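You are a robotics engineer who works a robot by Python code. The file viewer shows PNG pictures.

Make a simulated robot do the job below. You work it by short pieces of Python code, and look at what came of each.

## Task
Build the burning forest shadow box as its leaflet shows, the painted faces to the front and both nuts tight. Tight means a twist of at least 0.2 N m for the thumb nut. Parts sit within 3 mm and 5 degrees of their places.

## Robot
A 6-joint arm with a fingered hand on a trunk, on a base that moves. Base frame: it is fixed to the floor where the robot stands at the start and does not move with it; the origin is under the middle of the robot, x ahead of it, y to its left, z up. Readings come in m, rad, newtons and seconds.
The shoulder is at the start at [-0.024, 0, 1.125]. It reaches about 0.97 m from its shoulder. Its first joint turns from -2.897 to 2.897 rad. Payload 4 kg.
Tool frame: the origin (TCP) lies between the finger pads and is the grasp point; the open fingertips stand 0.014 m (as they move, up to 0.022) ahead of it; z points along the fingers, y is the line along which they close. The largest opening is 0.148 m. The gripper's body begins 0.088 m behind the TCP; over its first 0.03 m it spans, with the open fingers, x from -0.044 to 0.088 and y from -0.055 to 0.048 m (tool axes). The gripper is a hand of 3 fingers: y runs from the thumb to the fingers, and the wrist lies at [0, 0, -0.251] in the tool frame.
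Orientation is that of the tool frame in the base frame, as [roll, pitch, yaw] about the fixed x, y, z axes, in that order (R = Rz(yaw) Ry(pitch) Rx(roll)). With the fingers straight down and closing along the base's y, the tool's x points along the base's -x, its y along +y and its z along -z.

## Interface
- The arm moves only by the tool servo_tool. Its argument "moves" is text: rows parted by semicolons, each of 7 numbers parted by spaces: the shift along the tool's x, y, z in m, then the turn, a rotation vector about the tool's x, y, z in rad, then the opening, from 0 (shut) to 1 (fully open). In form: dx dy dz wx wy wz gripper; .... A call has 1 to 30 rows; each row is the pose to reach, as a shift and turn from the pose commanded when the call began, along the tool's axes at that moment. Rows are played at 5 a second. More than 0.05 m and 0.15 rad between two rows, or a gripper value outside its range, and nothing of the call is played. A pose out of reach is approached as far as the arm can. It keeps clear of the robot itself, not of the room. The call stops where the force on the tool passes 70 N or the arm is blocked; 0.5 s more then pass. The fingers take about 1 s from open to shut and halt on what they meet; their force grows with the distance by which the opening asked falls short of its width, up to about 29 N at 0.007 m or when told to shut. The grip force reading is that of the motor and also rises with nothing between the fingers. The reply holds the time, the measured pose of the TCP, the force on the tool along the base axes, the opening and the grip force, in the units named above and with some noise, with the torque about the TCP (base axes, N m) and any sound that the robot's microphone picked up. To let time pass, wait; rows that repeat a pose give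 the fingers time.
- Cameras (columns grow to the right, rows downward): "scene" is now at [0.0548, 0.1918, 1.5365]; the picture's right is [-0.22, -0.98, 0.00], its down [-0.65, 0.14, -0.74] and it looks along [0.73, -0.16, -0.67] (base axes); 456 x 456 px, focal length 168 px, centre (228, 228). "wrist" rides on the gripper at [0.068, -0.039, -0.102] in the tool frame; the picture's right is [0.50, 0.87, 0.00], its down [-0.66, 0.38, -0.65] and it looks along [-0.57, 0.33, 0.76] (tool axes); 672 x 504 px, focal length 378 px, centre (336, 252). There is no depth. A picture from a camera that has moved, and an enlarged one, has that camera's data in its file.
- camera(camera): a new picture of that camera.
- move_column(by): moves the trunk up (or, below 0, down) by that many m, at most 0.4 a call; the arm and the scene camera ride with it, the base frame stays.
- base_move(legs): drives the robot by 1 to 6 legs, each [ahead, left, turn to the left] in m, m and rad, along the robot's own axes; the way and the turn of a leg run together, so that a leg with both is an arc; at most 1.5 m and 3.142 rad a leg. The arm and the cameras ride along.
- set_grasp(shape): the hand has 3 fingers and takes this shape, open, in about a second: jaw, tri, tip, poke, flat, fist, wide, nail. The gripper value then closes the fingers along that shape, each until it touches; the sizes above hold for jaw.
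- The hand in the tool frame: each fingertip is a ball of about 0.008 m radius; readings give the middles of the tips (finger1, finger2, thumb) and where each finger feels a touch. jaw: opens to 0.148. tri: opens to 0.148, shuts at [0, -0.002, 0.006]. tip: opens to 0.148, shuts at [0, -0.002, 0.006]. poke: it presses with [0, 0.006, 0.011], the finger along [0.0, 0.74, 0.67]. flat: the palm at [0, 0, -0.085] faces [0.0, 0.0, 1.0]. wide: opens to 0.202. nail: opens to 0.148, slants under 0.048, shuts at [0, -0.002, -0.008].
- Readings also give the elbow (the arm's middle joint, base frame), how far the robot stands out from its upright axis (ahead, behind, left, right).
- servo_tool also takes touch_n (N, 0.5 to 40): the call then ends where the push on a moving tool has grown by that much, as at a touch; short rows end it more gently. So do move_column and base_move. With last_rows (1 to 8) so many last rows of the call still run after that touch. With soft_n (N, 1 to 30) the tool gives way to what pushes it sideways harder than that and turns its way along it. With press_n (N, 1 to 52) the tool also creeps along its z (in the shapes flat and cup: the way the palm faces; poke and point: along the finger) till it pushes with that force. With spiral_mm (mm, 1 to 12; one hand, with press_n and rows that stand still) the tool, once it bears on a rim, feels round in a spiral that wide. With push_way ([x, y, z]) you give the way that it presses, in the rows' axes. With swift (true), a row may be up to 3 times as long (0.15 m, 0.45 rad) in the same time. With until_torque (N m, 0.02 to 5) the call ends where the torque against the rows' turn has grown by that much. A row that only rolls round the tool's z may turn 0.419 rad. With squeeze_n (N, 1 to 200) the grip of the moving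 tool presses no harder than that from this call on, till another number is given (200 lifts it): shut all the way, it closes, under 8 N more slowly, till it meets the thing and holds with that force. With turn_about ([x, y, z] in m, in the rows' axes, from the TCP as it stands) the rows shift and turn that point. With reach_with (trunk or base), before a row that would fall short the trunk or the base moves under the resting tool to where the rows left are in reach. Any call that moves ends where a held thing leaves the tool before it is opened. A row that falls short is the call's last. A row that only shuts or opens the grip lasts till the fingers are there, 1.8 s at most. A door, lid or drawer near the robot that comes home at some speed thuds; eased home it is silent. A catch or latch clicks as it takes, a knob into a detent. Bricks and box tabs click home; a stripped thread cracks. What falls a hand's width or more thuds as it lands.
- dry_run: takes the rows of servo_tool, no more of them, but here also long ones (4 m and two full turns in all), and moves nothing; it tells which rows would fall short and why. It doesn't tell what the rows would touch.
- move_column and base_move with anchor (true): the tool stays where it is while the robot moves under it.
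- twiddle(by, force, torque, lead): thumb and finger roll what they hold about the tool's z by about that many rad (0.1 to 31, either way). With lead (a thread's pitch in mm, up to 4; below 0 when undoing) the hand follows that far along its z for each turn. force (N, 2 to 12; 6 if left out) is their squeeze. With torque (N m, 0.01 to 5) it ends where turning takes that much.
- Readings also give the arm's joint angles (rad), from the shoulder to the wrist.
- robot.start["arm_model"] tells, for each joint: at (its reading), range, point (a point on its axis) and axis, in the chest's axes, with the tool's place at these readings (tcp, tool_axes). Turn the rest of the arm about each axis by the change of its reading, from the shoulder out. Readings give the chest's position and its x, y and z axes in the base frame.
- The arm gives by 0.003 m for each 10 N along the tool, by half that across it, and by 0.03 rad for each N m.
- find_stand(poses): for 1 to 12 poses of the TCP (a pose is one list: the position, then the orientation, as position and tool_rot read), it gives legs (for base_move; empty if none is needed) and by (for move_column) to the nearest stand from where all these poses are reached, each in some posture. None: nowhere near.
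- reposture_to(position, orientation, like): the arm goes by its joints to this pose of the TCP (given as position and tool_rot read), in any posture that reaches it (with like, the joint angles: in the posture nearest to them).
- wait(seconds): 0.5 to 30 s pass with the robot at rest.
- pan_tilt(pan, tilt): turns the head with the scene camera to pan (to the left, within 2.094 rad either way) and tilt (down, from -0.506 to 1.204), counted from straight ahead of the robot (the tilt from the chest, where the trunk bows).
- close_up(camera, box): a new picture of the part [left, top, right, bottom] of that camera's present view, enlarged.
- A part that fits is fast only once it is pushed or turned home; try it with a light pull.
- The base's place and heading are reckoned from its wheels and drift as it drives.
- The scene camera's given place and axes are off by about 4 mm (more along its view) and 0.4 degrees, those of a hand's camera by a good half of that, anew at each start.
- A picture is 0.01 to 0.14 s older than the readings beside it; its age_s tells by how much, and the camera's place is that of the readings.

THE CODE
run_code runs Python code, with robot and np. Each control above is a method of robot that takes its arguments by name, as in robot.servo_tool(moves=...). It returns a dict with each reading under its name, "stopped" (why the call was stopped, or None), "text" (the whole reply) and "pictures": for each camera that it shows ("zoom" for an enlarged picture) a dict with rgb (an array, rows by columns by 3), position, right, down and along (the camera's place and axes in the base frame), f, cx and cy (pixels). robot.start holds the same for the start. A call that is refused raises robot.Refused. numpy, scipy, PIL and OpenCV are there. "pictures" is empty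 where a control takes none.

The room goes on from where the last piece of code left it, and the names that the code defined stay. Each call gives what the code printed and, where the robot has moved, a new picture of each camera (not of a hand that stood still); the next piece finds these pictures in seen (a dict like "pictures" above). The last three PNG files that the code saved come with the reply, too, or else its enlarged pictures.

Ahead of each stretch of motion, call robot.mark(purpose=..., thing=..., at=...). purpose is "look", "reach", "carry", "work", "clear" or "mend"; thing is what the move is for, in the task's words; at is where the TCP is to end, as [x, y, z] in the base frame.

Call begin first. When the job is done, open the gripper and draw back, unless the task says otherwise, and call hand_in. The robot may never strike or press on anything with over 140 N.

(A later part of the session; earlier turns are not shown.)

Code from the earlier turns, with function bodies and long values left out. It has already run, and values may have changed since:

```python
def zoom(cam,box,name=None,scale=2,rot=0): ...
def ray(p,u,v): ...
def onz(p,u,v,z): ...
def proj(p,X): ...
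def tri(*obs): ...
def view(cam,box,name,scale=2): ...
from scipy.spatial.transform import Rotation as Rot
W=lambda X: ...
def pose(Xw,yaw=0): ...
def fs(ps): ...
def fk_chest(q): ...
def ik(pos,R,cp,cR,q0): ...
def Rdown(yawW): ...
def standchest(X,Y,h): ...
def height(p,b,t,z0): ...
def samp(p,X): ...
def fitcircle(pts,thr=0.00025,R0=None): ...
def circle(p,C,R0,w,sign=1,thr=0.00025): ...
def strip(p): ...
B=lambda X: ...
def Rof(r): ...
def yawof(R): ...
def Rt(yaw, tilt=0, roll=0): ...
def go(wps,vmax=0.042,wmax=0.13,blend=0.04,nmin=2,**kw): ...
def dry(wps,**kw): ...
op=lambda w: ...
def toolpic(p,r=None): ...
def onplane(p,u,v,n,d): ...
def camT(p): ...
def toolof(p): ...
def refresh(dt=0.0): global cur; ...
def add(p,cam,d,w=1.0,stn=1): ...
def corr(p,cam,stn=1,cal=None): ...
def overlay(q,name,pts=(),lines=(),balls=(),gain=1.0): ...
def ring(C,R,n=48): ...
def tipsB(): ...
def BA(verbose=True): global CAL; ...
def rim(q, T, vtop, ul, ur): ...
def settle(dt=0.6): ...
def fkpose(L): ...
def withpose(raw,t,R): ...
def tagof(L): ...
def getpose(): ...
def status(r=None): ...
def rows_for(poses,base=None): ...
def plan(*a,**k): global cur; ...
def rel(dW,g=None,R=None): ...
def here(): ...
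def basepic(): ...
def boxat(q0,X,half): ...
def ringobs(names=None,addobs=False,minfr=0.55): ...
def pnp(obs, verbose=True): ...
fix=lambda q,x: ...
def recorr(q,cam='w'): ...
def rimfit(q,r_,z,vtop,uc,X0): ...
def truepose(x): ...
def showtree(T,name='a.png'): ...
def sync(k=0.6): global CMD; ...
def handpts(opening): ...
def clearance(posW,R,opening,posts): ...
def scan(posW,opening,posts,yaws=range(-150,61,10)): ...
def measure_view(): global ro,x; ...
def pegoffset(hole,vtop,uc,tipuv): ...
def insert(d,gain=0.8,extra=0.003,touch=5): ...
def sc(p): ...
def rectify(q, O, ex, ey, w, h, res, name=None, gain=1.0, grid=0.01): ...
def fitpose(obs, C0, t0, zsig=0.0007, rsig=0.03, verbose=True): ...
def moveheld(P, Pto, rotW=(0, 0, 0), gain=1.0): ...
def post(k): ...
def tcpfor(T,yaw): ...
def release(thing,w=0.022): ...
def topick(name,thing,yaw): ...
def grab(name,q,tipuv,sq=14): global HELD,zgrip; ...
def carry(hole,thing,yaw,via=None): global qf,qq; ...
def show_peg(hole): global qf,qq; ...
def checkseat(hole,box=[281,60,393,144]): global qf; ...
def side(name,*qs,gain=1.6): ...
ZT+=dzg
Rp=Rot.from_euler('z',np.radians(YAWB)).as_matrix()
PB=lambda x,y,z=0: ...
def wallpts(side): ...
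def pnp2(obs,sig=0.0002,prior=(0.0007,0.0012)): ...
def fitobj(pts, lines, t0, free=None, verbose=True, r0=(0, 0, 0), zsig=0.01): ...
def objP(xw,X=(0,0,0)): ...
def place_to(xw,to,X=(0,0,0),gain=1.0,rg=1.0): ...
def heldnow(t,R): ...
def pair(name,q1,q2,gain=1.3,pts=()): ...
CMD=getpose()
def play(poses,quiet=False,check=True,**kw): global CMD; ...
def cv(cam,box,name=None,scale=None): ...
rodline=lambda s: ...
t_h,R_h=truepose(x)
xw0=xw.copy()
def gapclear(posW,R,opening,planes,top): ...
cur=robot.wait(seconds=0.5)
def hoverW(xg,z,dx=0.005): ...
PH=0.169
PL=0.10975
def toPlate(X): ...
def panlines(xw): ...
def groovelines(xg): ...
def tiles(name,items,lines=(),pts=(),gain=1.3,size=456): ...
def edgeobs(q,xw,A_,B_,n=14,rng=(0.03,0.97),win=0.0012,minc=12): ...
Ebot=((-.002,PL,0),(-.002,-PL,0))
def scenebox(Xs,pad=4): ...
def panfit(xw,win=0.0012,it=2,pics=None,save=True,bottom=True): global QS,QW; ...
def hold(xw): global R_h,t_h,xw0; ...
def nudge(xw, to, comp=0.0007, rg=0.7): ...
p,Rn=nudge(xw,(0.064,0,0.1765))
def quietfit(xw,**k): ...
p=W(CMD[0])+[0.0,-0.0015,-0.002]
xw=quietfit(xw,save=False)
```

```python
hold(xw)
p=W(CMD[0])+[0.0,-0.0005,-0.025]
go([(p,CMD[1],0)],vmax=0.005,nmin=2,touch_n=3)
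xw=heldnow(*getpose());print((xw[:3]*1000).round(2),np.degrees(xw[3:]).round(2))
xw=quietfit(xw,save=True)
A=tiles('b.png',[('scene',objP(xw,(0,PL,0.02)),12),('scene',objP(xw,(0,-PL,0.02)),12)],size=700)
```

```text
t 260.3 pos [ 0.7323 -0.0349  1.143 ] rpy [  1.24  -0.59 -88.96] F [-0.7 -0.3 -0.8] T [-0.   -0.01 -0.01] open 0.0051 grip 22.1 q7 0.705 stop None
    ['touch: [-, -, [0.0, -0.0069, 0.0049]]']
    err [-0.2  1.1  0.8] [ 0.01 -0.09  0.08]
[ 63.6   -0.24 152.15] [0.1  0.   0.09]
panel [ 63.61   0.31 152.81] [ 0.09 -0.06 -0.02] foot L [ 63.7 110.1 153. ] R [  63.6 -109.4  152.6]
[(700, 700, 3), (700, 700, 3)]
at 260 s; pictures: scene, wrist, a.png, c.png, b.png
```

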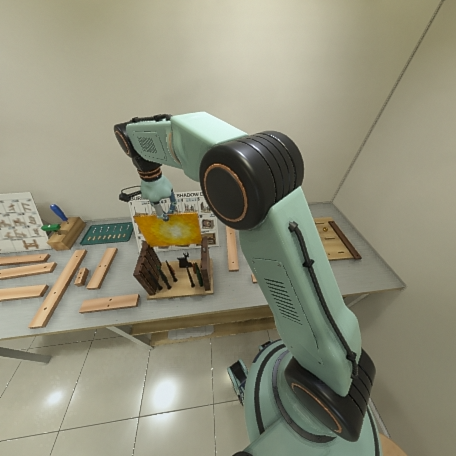

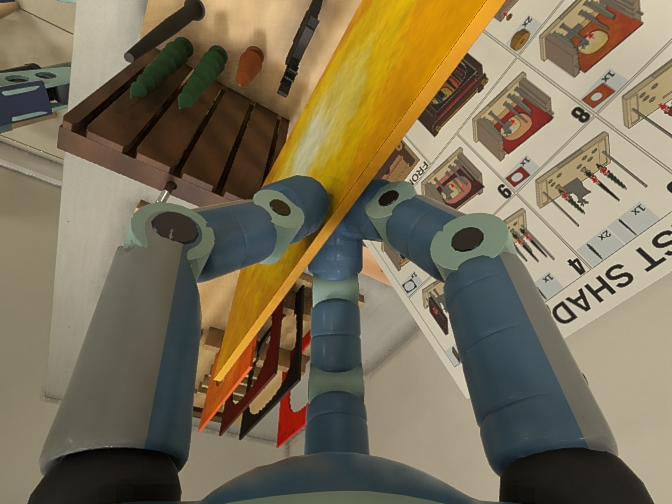

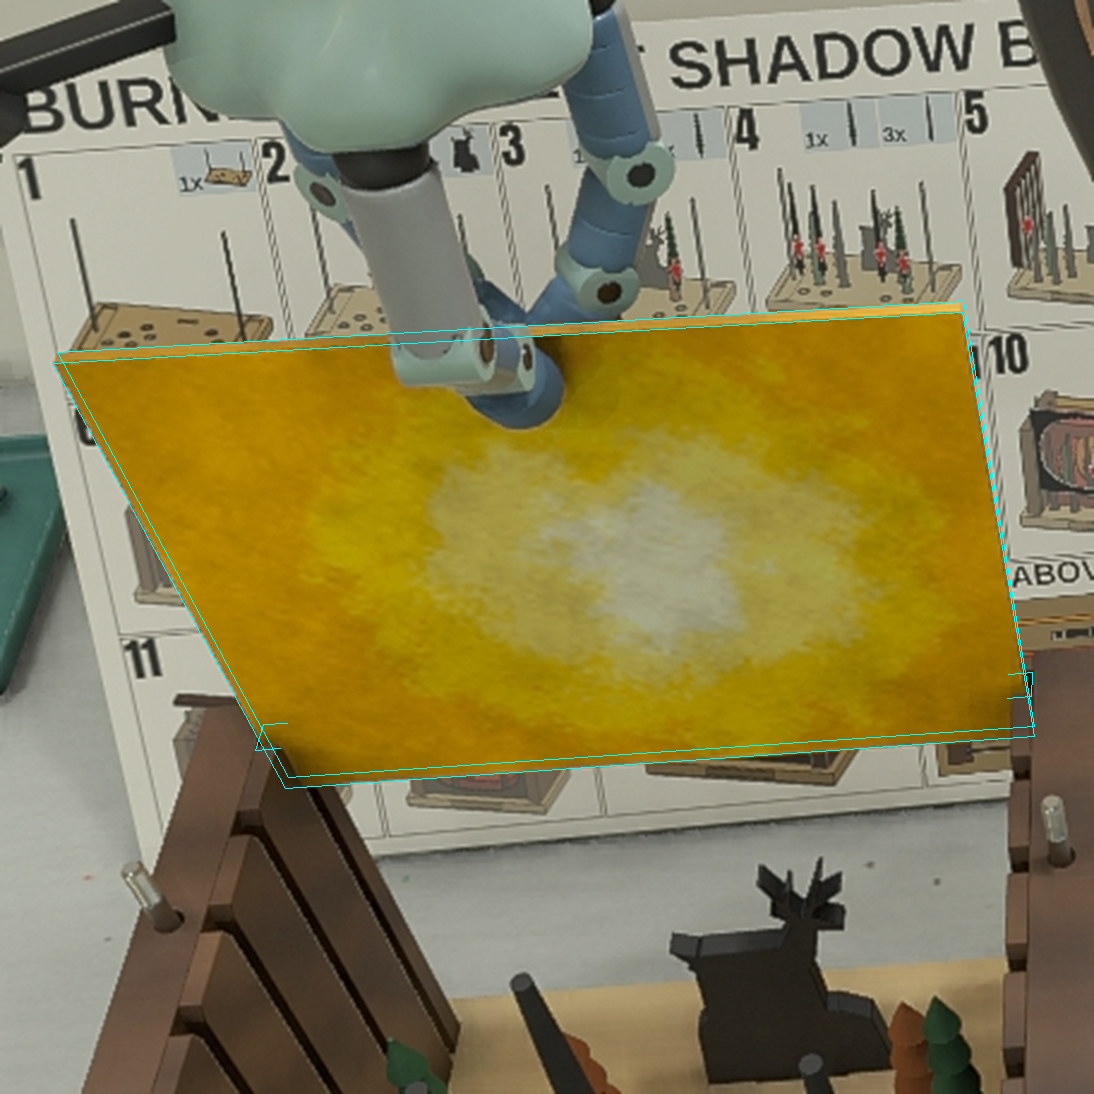

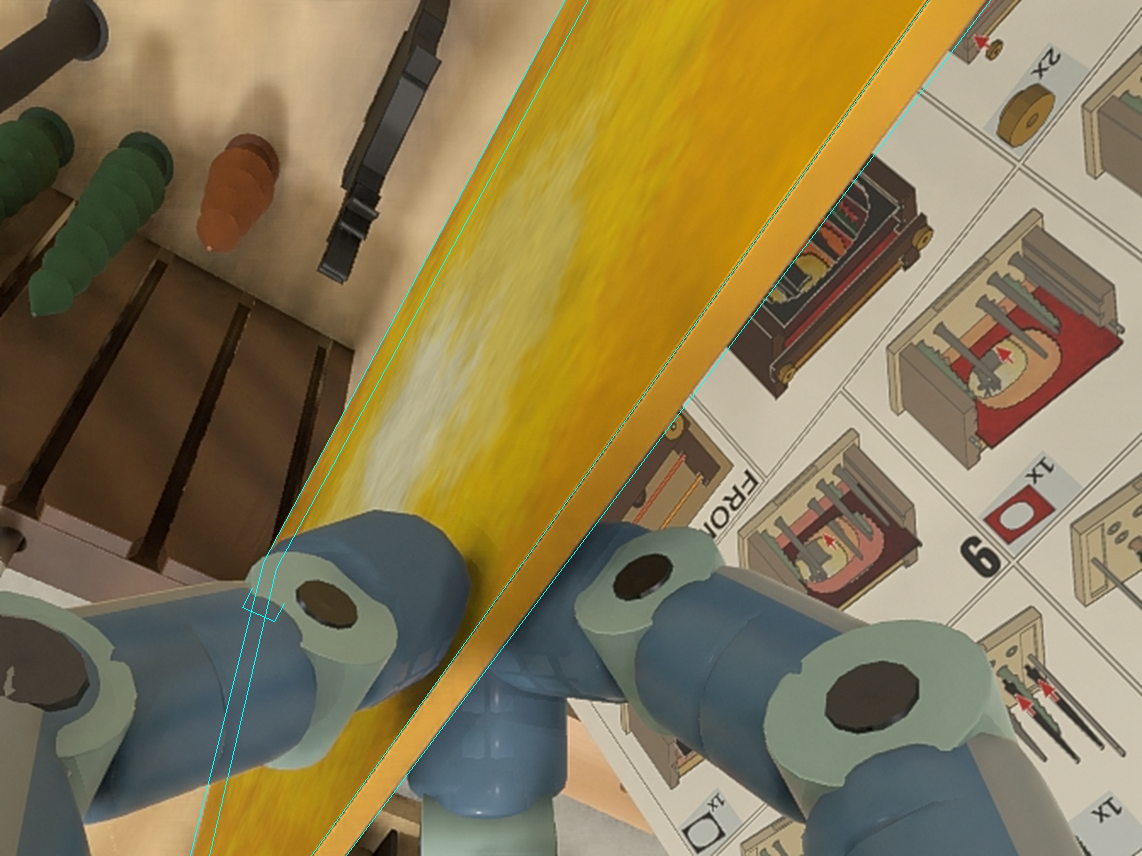

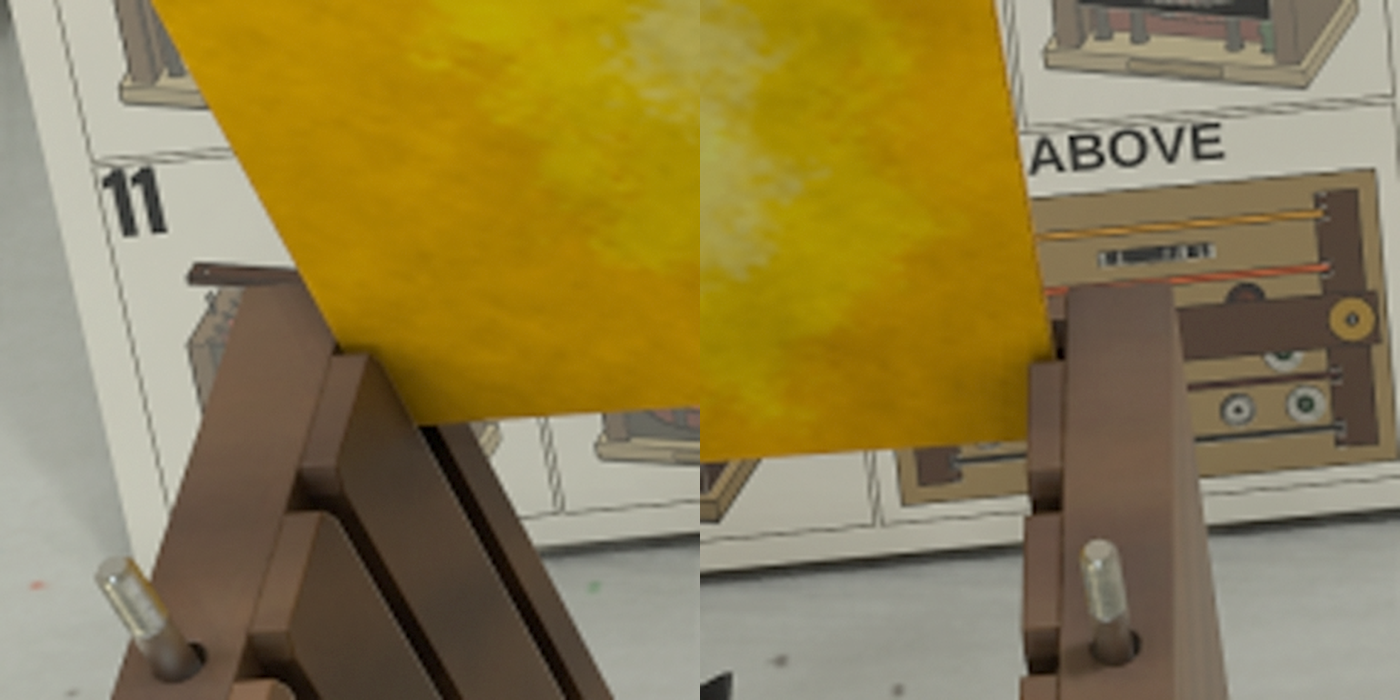

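```python
hold(xw)
p=W(CMD[0])+[0.0003,0.0003,-xw[2]]
go([(p+[0,0,0.006],CMD[1],0),(p+[0,0,-0.005],CMD[1],0)],vmax=0.01,blend=0.001,nmin=2,touch_n=4)
xw=heldnow(*getpose());print((xw[:3]*1000).round(2),np.degrees(xw[3:]).round(2))
print(cur['text'])
QS=cv('scene',[135,215,225,305],scale=2.4);overlay(QS,'a.png',lines=panlines(np.r_[0.064,0,0,0,0,0]),gain=1.2)
```

```text
t 267.3 pos [ 0.7332 -0.0337  0.9922] rpy [  1.41  -0.4  -89.01] F [-0.1  0.2  0.5] T [ 0.02 -0.01  0.  ] open 0.0057 grip 22.0 q7 0.721 stop stopped in row 18: the force on the tool changed by as much as was asked; the commanded pose now lies on the row's line, as far along as the tool got
    ['touch: [-, -, [-0.0004, -0.0068, 0.0051]]', "stopped in row 18: the force on the tool changed by as much as was asked; the commanded pose now lies on the row's line, as far along as the tool got"]
    err [0. 0. 0.] [0. 0. 0.]
[64.94  2.06  2.05] [ 0.28 -0.22 -0.07]
clock: 267.3
position: [0.715, 0.1562, 0.9909]
tool_rot: [3.118, 0.008, 1.849]
wrist_force: [-0.2, 0.2, 0.5]
wrist_torque: [0.02, 0.0, 0.0]
opening: 0.0057
grip_force: 22.0
shape: jaw
fingertips: [[0.0053, 0.0019, 0.0054], [-0.0041, 0.0025, 0.0054], [-0.0002, -0.0117, 0.0052]]
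touch: [-, -, [-0.0004, -0.0068, 0.0051]]
joint angles: [-0.312, 0.555, 0.0, 1.447, -0.073, 1.0, 0.721]
elbow: [0.536, -0.103, 1.3943]
joints allow a turn about the tool's z of: [2.269, -3.665]
trunk travel left (down, up): [-0.275, 0.042]
robot x, y, heading: [0.3954, -0.3007, 0.652]
stands out: [0.582, 0.278, 0.359, 0.26]
chest position: [0.3519, -0.3327, 1.1305]
chest axes: [[0.7879, 0.6015, -0.1321], [-0.6068, 0.7948, 0.0], [0.1051, 0.0802, 0.9912]]
head pan, tilt: [-0.471, 0.801]
stops so far: 1
stopped in row 18: the force on the tool changed by as much as was asked; the commanded pose now lies on the row's line, as far along as the tool got
at 267 s; pictures: scene, wrist, a.png
```

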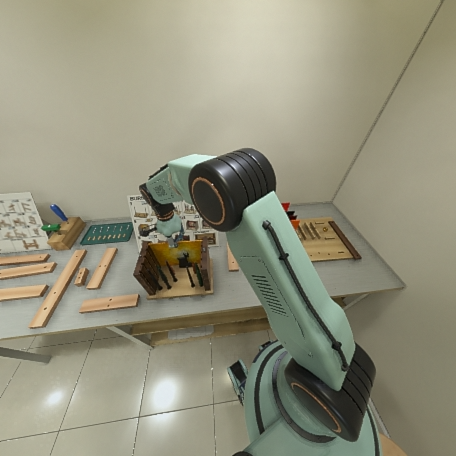

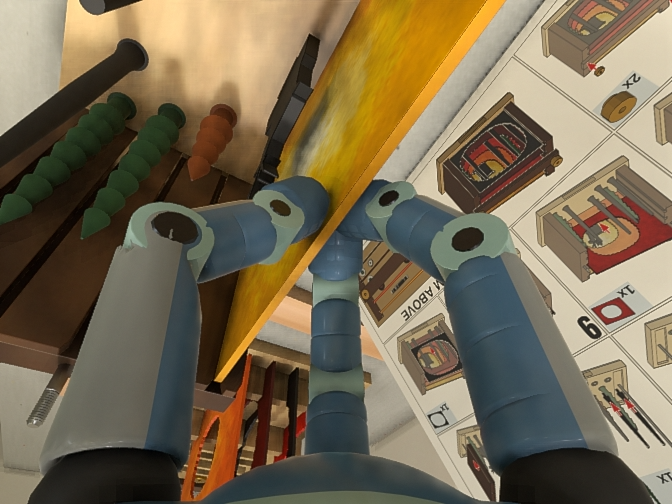

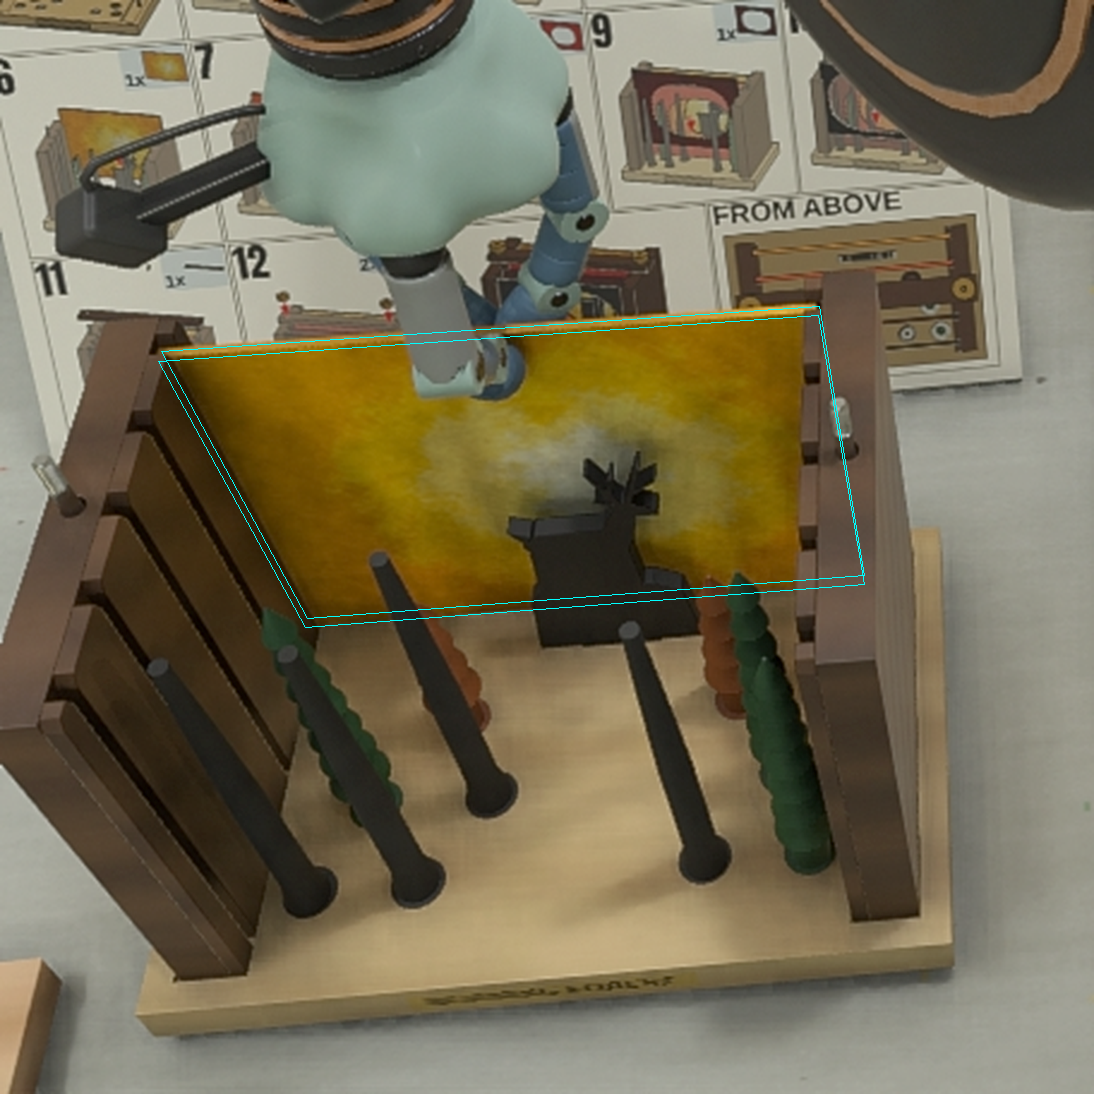

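```python
RACK={'orange':0.822,'dark':0.8555,'black':0.889,'red':0.9565}
release('yellow panel',0.02)
h0=W(CMD[0])
gx=RACK['orange']+0.0045
robot.mark(purpose='reach',thing='orange panel',at=list(B([gx,-0.491,0.984])))
go([((h0[0],h0[1],1.06),None,op(0.02)),((0.77,-0.27,1.07),None,None),((gx,-0.491,1.05),Rt(-89.2),op(0.02)),((gx,-0.491,1.006),Rt(-89.2),op(0.02))],blend=[0.03,0.1,0.03])
def racklines(X,yaw=0.85,Y0=-0.4905,z=0.9875):
    L=[]
    for s in(-1,1):
        L.append([B([X+s*0.002-np.radians(yaw)*dy,Y0+dy,z]) for dy in np.linspace(-0.10975,0.03,2)])
    L.append([L[0][0],L[1][0]])
    return L
qw=cv('wrist',[100,0,604,378],scale=1.7);overlay(qw,'c.png',lines=racklines(RACK['orange'])+racklines(RACK['dark']))
QS=cv('scene',[135,215,225,305],scale=2.4);overlay(QS,'a.png',gain=1.2)
```

```text
t 272.2 pos [ 0.8254 -0.4922  1.005 ] rpy [ -0.16   0.26 -89.24] F [0.2 0.7 0.3] T [ 0.    0.   -0.01] open 0.0196 grip 0.1 q7 -0.248 stop None
    err [-1.1 -1.2 -1. ] [-0.16  0.26 -0.04]
at 272 s; pictures: scene, wrist, c.png, a.png
```

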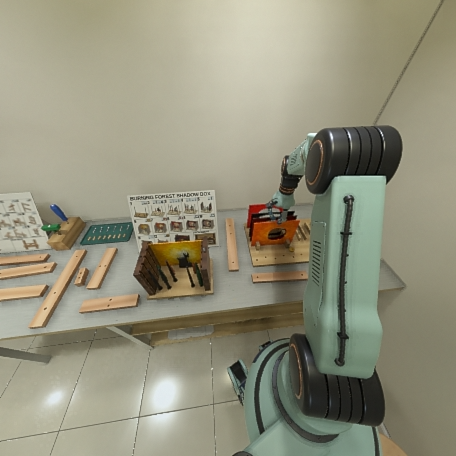

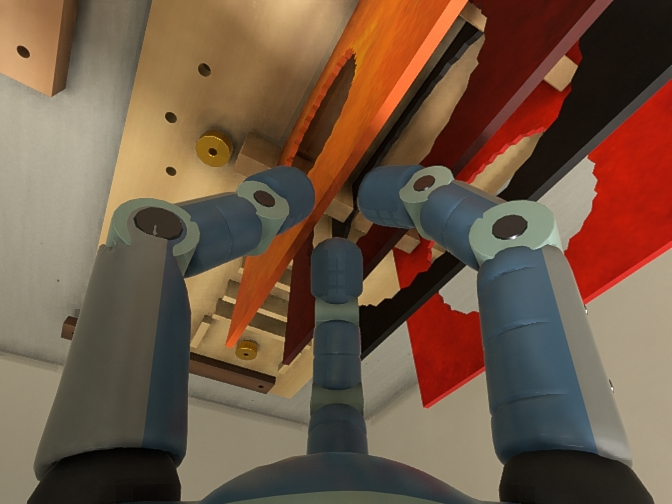

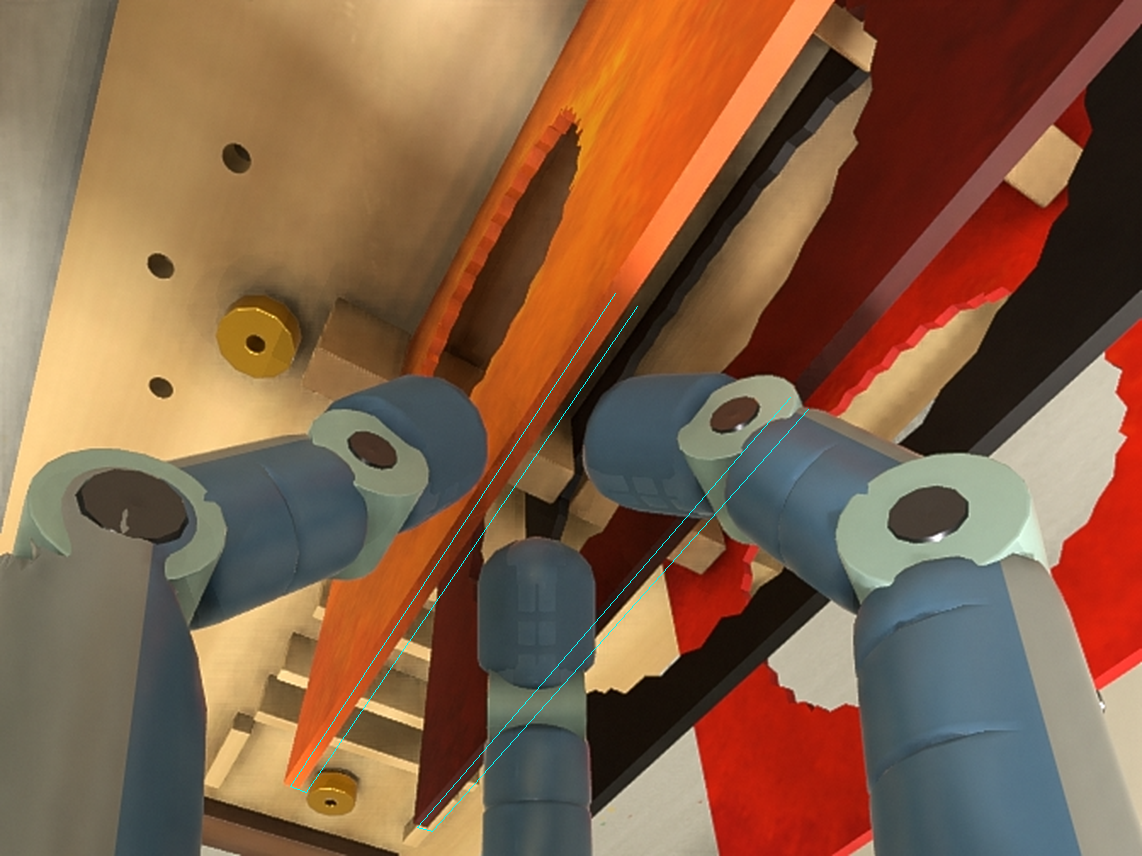

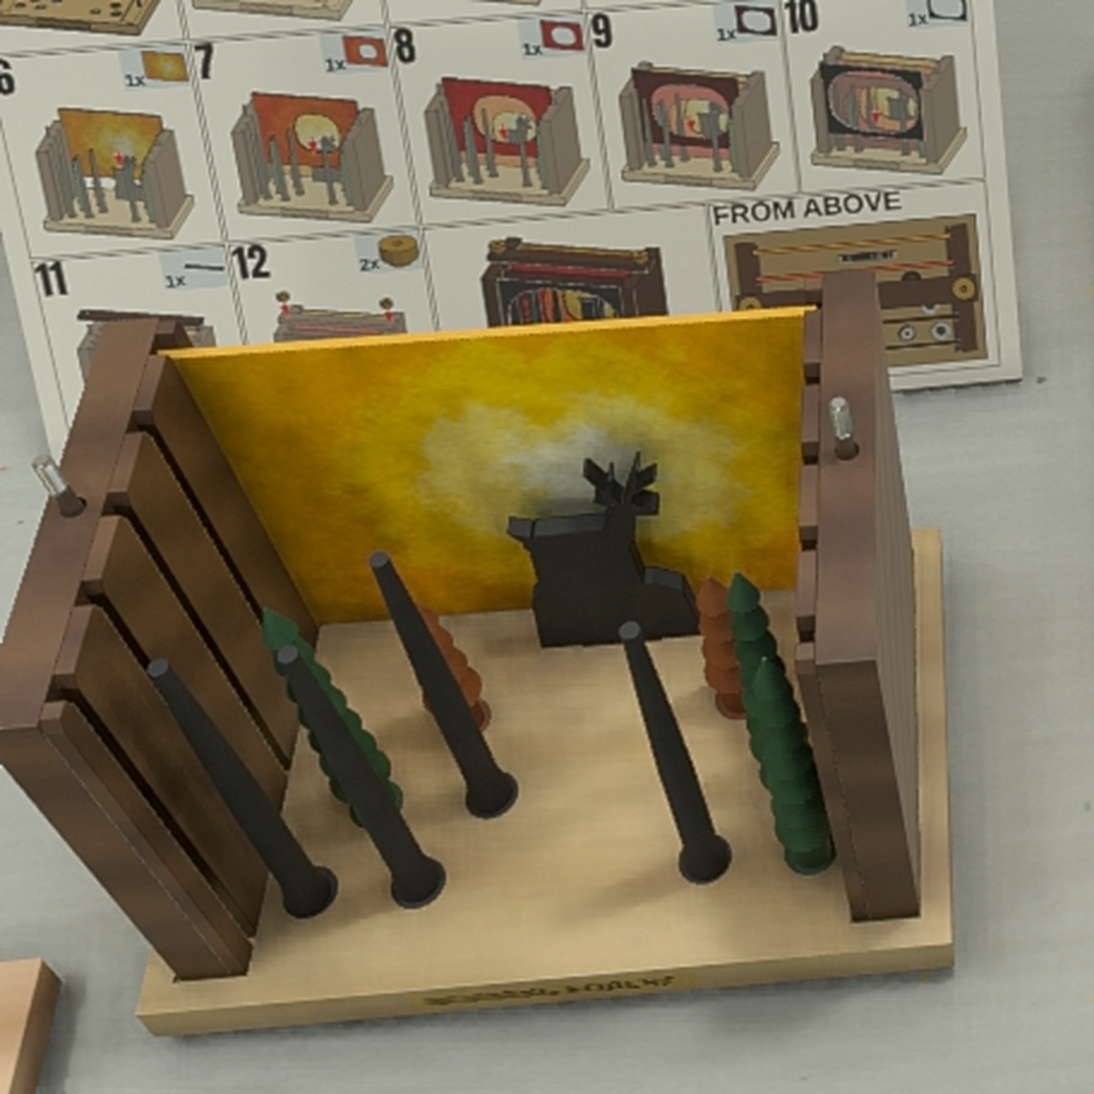

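```python
def grippanel(X,Y,z=0.9835,yaw=-89.2):
    global cur
    go([((X,Y,z+0.012),Rt(yaw),None),((X,Y,z),Rt(yaw),None)],vmax=0.008,blend=0.004,touch_n=3)
    if cur['stopped']: return False
    play([rel([0,0,0],0)],squeeze_n=24)
    for i in range(3):
        if cur['grip_force']>18: break
        cur=robot.wait(seconds=0.5)
    print('grip',cur['grip_force'],cur['opening'],cur['fingertips']);return True
grippanel(0.8257,-0.4895)
```

```text
t 273.6 pos [ 0.8246 -0.4893  0.9836] rpy [ -0.13   0.24 -89.18] F [-0.3  0.3 -0.9] T [ 0.02 -0.01 -0.02] open 0.0196 grip 0.2 q7 -0.246 stop None
    err [-1.1  0.2  0.1] [-0.13  0.24  0.02]
t 274.7 pos [ 0.8246 -0.4893  0.9835] rpy [ -0.13   0.24 -89.29] F [0.4 1.1 0.1] T [ 0.   -0.03 -0.01] open 0.0048 grip 20.8 q7 -0.244 stop None
    ['mean force: [-0.07, 0.29, 0.31]', 'touch: [[0.0034, 0.0002, 0.006], -, [-0.0003, -0.0066, 0.0058]]']
    err [-1.1  0.2  0. ] [-0.13  0.24 -0.09]
grip 20.8 0.0048 [[0.0065, 0.0044, 0.0059], [-0.0081, 0.0049, 0.0058], [-0.0001, -0.0135, 0.0055]]
at 275 s; pictures: scene, wrist
```

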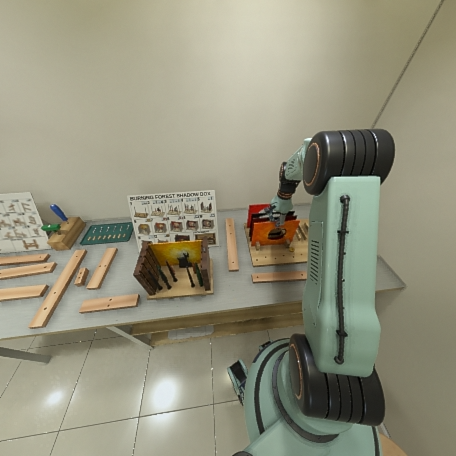

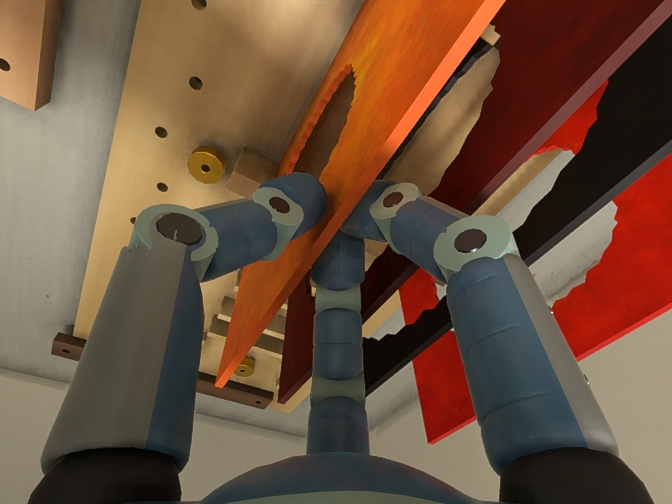

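```python
XG=0.032
h0=W(CMD[0]);tgt=hoverW(XG,1.177,dx=0.006)+[0,0.001,0];zg=here()[2]
path=[((h0[0],h0[1],1.04),Rt(-89.2),0),((0.79,-0.45,1.15),None,0),((0.755,-0.33,1.205),None,0),((tgt[0],tgt[1],1.205),Rt(-89.4),0),(tgt,Rt(-89.4),0)]
robot.mark(purpose='carry',thing='orange panel',at=list(B([tgt[0],tgt[1],0.990])))
go(path,vmax=0.035,blend=[0.012,0.05,0.06,0.02])
t,R=getpose();tp=toPlate(t)
xw=np.r_[tp[0]-0.005,tp[1],tp[2]-(zg-ZT)+0.001,0,0,0]
QS=cv('scene',scenebox([objP(xw,(0,y,z)) for y in(PL,-PL) for z in(0,PH)]),scale=2.4);overlay(QS,'a.png',lines=panlines(xw)+groovelines(XG))
qw=cv('wrist',[0,0,672,504],scale=2);overlay(qw,'c.png',lines=panlines(xw)+groovelines(XG))
```

```text
t 279.2 pos [ 0.7002 -0.0362  1.1773] rpy [ -0.11   0.06 -89.22] F [-0.5 -0.5  0.6] T [-0.    0.02  0.  ] open 0.0034 grip 24.4 q7 0.733 stop None
    ['touch: [-, -, [-0.0006, -0.005, 0.0048]]']
    err [-1.1 -1.3  0.3] [-0.11  0.06  0.18]
at 279 s; pictures: scene, wrist, a.png, c.png
```

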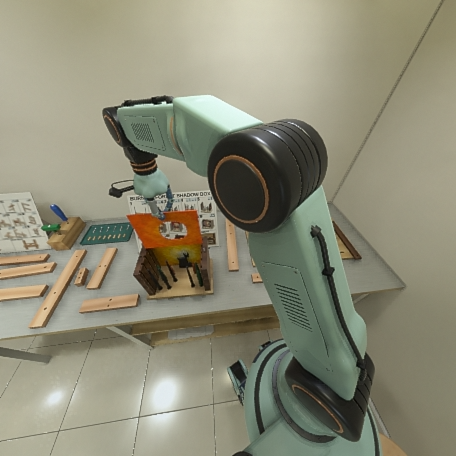

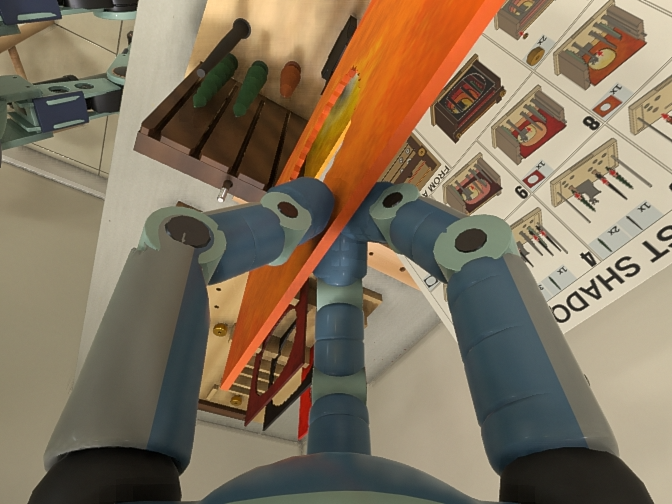

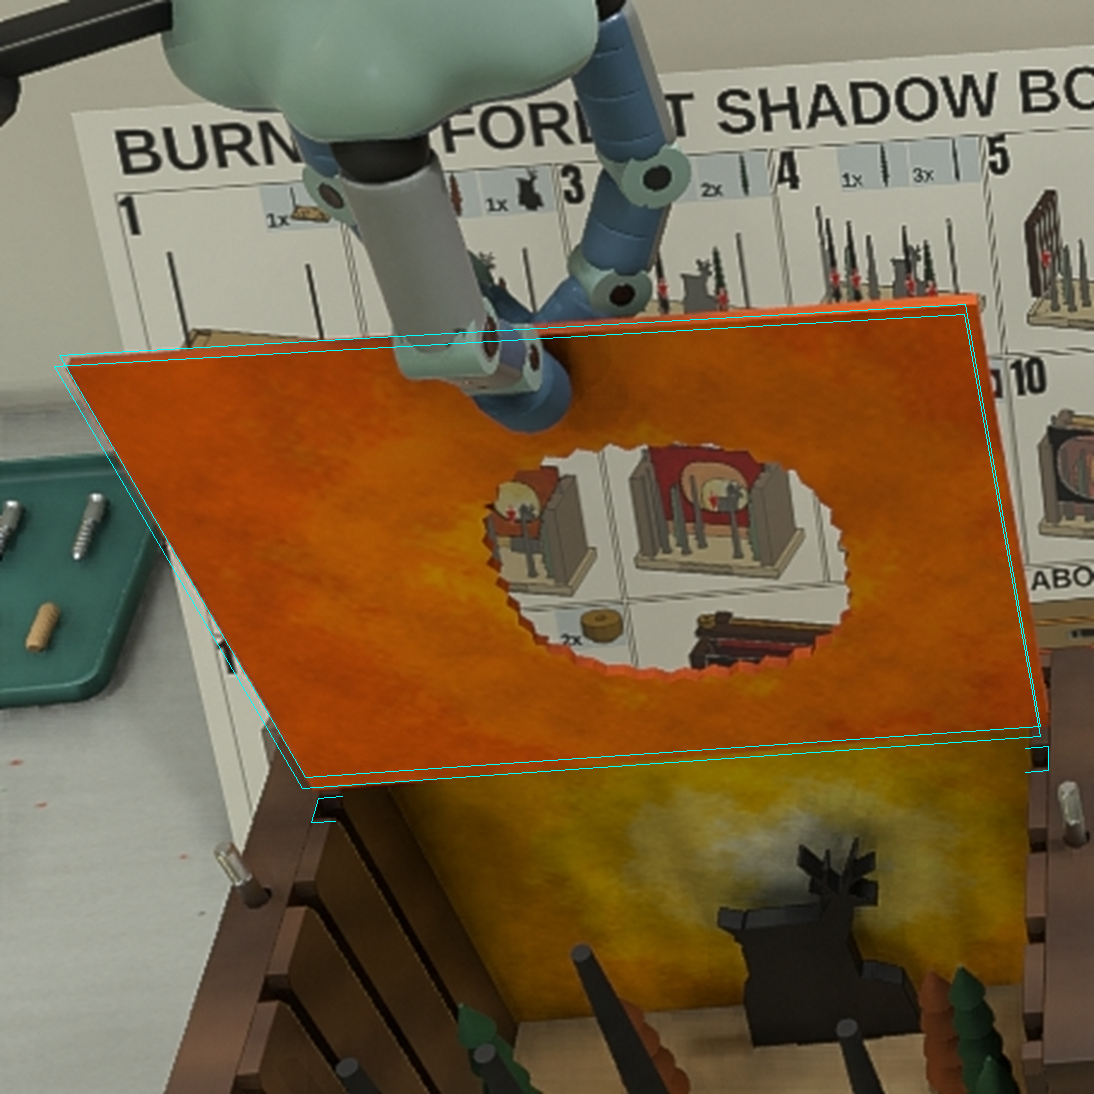

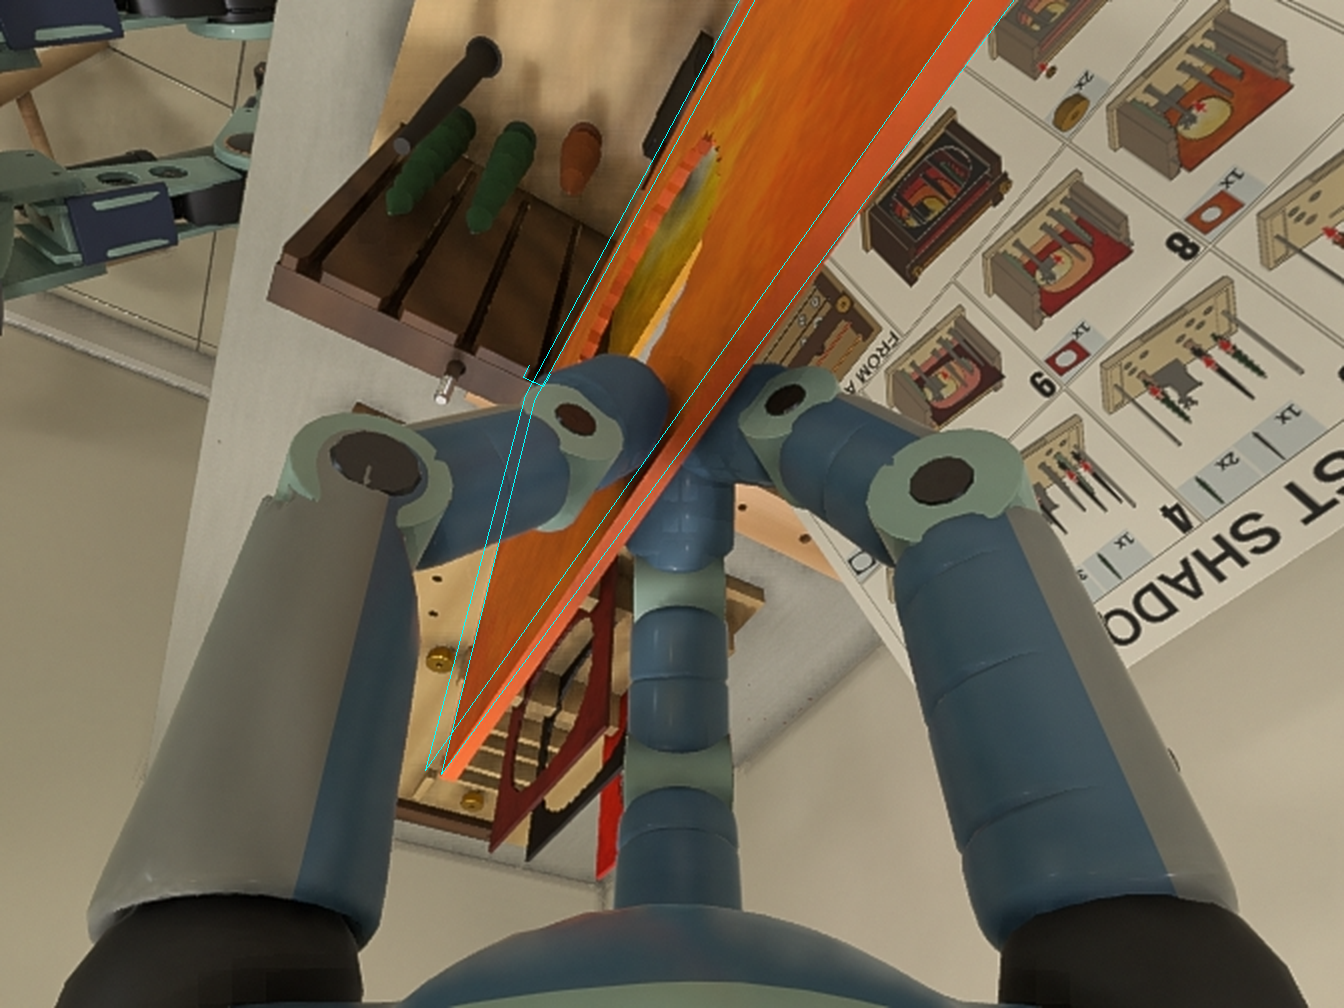

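```python
def startfit(xw,QS,qw,bl,br,tl,tr,wtr,wbot):
    pts=[((-.002,PL,0),QS,bl),((-.002,-PL,0),QS,br),((.002,PL,PH),QS,tl),((.002,-PL,PH),QS,tr),((.002,-PL,PH),qw,wtr)]
    pts=[(a,b,np.array(c,float)+.5) for a,b,c in pts if c is not None]
    return fitobj(pts,[(*Ebot,qw,w) for w in wbot],xw[:3])
xw=startfit(xw,QS,qw,(312,790),(1050,733),(71,357),(977,293),(458,781),[(741,0),(652,170)])
xw=quietfit(xw)
```

```text
pose mm [ 33.2   -2.88 186.88] deg [-0.05  0.56  1.  ] +- [0.15 0.13 0.16] [0.07 0.11 0.12] 
res mm [ 0.05  0.36 -0.27 -1.1   0.5  -0.35 -0.2   0.14 -0.19 -0.1   0.11 -0.02]
panel [ 33.79  -3.24 187.61] [-0.05 -0.02  1.26] foot L [ 31.4 106.5 187.5] R [  36.2 -113.   187.7]
at 279 s; pictures: a.png, c.png
```

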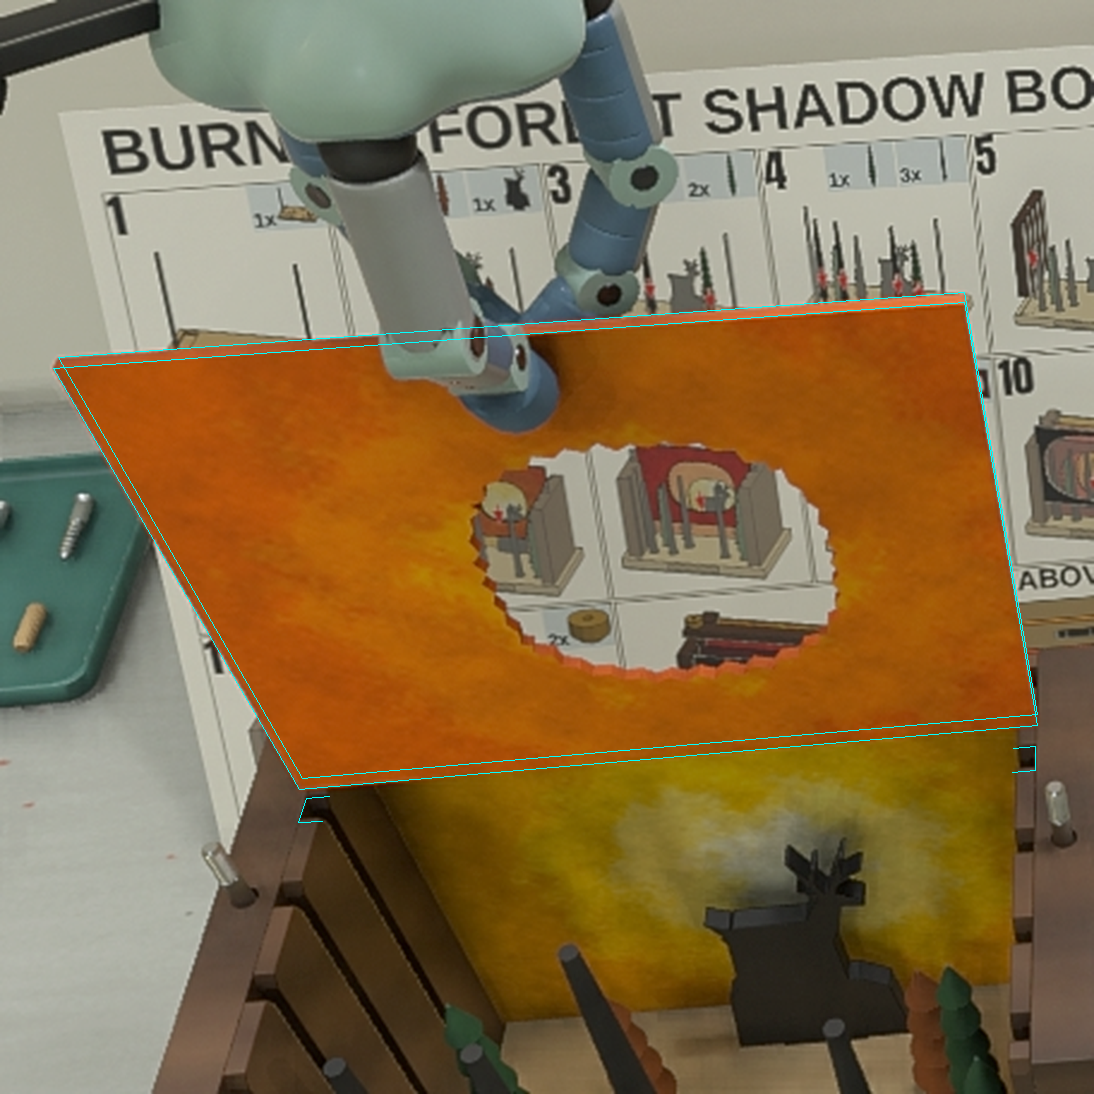

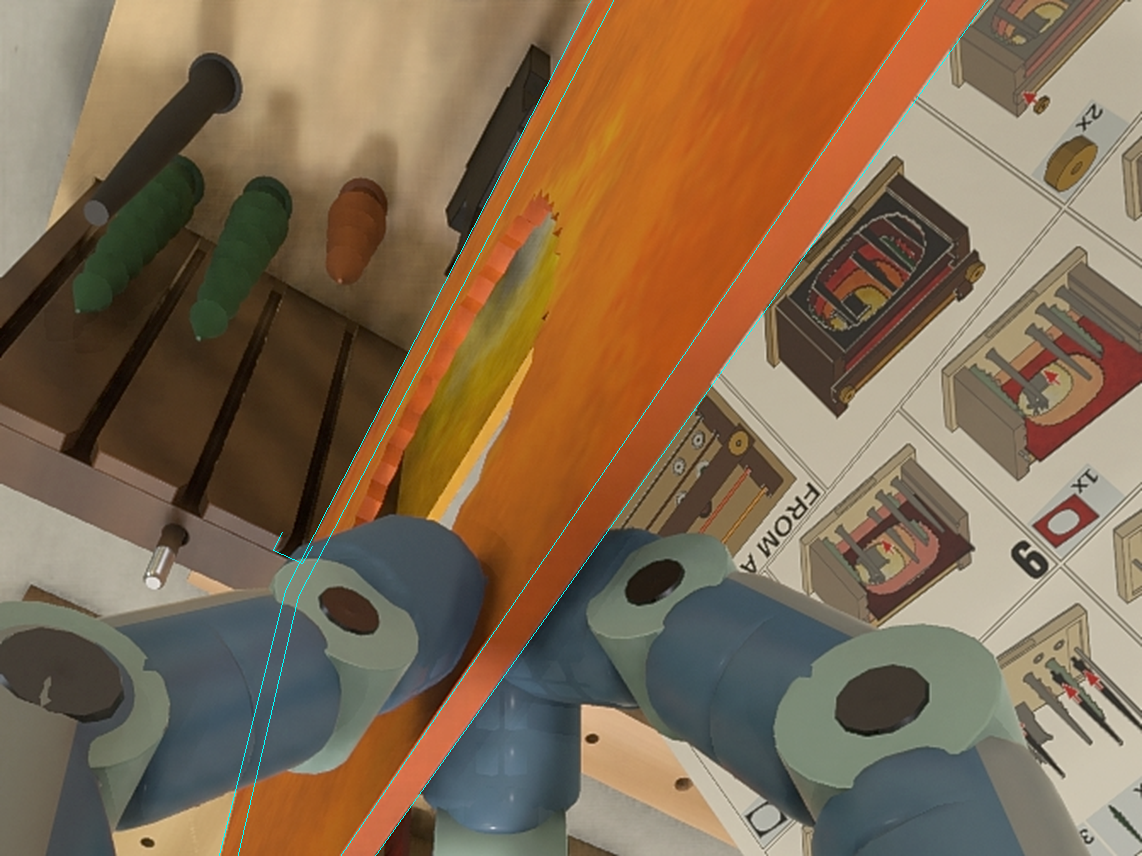

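```python
hold(xw)
D=Rot.from_rotvec([0,0,np.radians(-1.05)]).as_matrix()
p=W(CMD[0])+[-0.0018,0.0015,-0.0105]
go([(p,D@CMD[1],0)],vmax=0.006,nmin=3)
xw=heldnow(*getpose());print((xw[:3]*1000).round(2),np.degrees(xw[3:]).round(2))
xw=quietfit(xw,save=False)
A=tiles('b.png',[('scene',objP(xw,(0,PL,0)),12),('scene',objP(xw,(0,-PL,0)),12)],size=700)
```

```text
t 280.3 pos [ 0.699  -0.0344  1.1674] rpy [ -0.05   0.17 -90.29] F [ 0.5  0.6 -0.4] T [ 0.01  0.01 -0.01] open 0.0034 grip 23.6 q7 0.756 stop None
    ['touch: [-, -, [0.0004, -0.0046, 0.0041]]']
    err [-0.6 -1.   0.9] [-0.05  0.17  0.16]
[ 32.69  -1.02 177.73] [ 0.05 -0.09  0.18]
panel [ 32.7   -1.52 177.43] [-0.07 -0.12  0.31] foot L [ 32.1 108.2 177.3] R [  33.3 -111.3  177.6]
[(700, 700, 3), (700, 700, 3)]
at 280 s; pictures: scene, wrist, b.png
```

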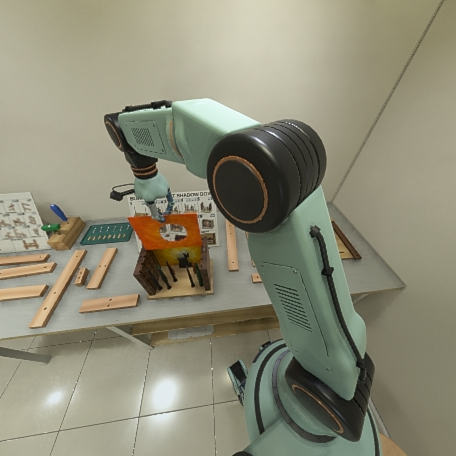

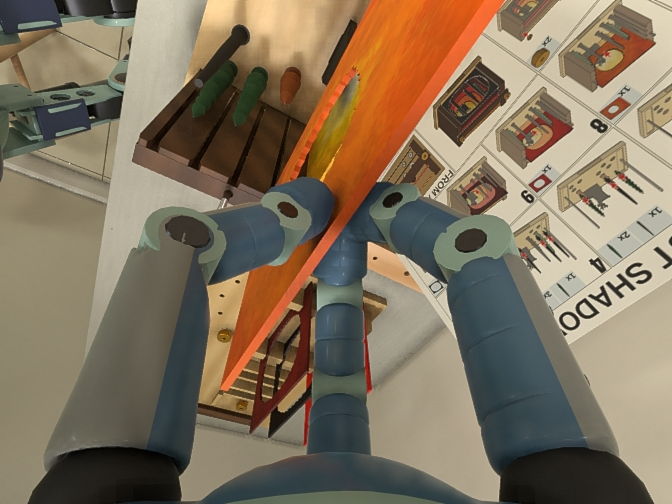

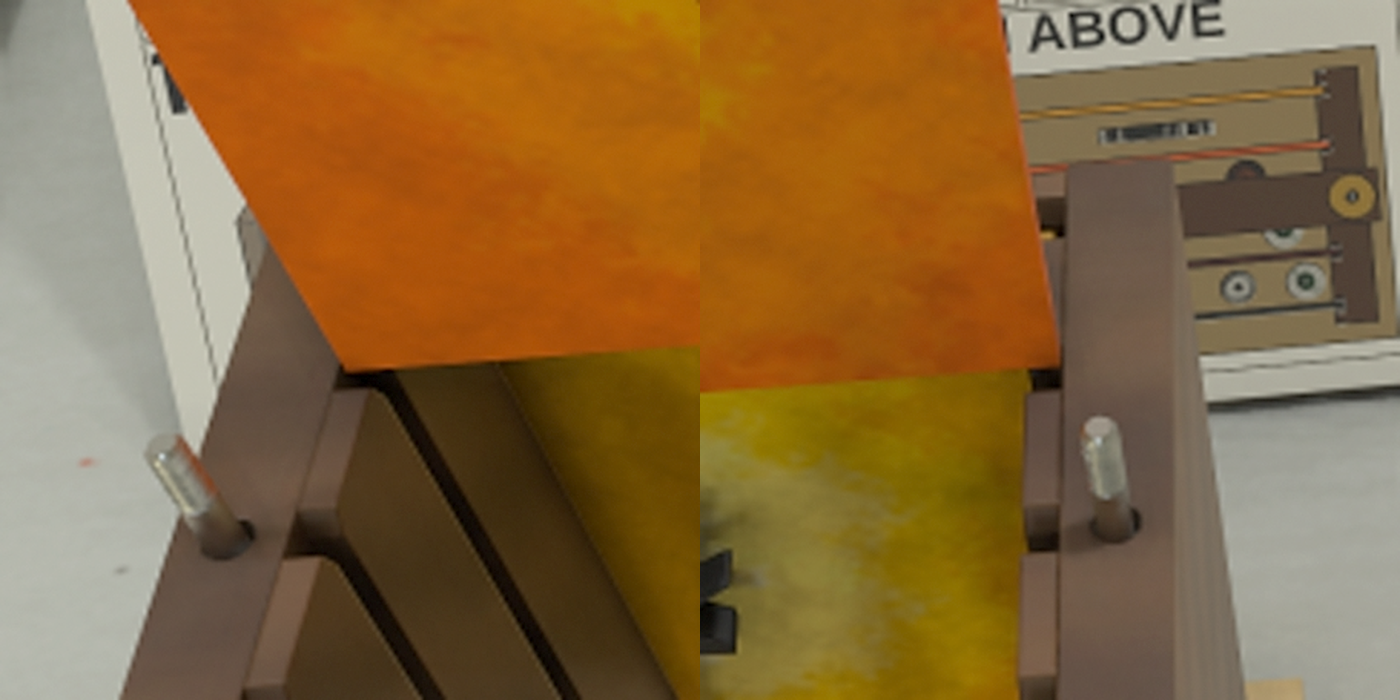

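```python
hold(xw)
p0=W(CMD[0])+[-0.0004,0.0013,0]
play([(B(p0+[0,0,-0.0005]),CMD[1],0),(B(p0+[0,0,-0.0015]),CMD[1],0)]+[(B(p0+[0,0,-z]),CMD[1],0) for z in (0.003,0.005,0.008,0.012,0.016,0.020,0.023,0.025)],touch_n=3)
xw=heldnow(*getpose());print((xw[:3]*1000).round(2),np.degrees(xw[3:]).round(2))
xw=quietfit(xw,save=False)
A=tiles('b.png',[('scene',objP(xw,(0,PL,0.02)),12),('scene',objP(xw,(0,-PL,0.02)),12)],size=700)
```

```text
t 282.7 pos [ 0.699  -0.0325  1.1412] rpy [ -0.15   0.11 -90.7 ] F [ 0.3  0.4 -0.8] T [-0.03  0.02 -0.01] open 0.0034 grip 23.9 q7 0.766 stop None
    ['touch: [-, -, [0.0, -0.0051, 0.0058]]']
    err [-0.1 -0.4 -0.3] [-0.15  0.11 -0.25]
[ 32.42   0.23 151.2 ] [-0.12 -0.02 -0.09]
panel [ 32.36   0.15 151.8 ] [ 0.03 -0.05  0.03] foot L [ 32.3 109.9 151.9] R [  32.4 -109.6  151.7]
[(700, 700, 3), (700, 700, 3)]
at 283 s; pictures: scene, wrist, b.png
```

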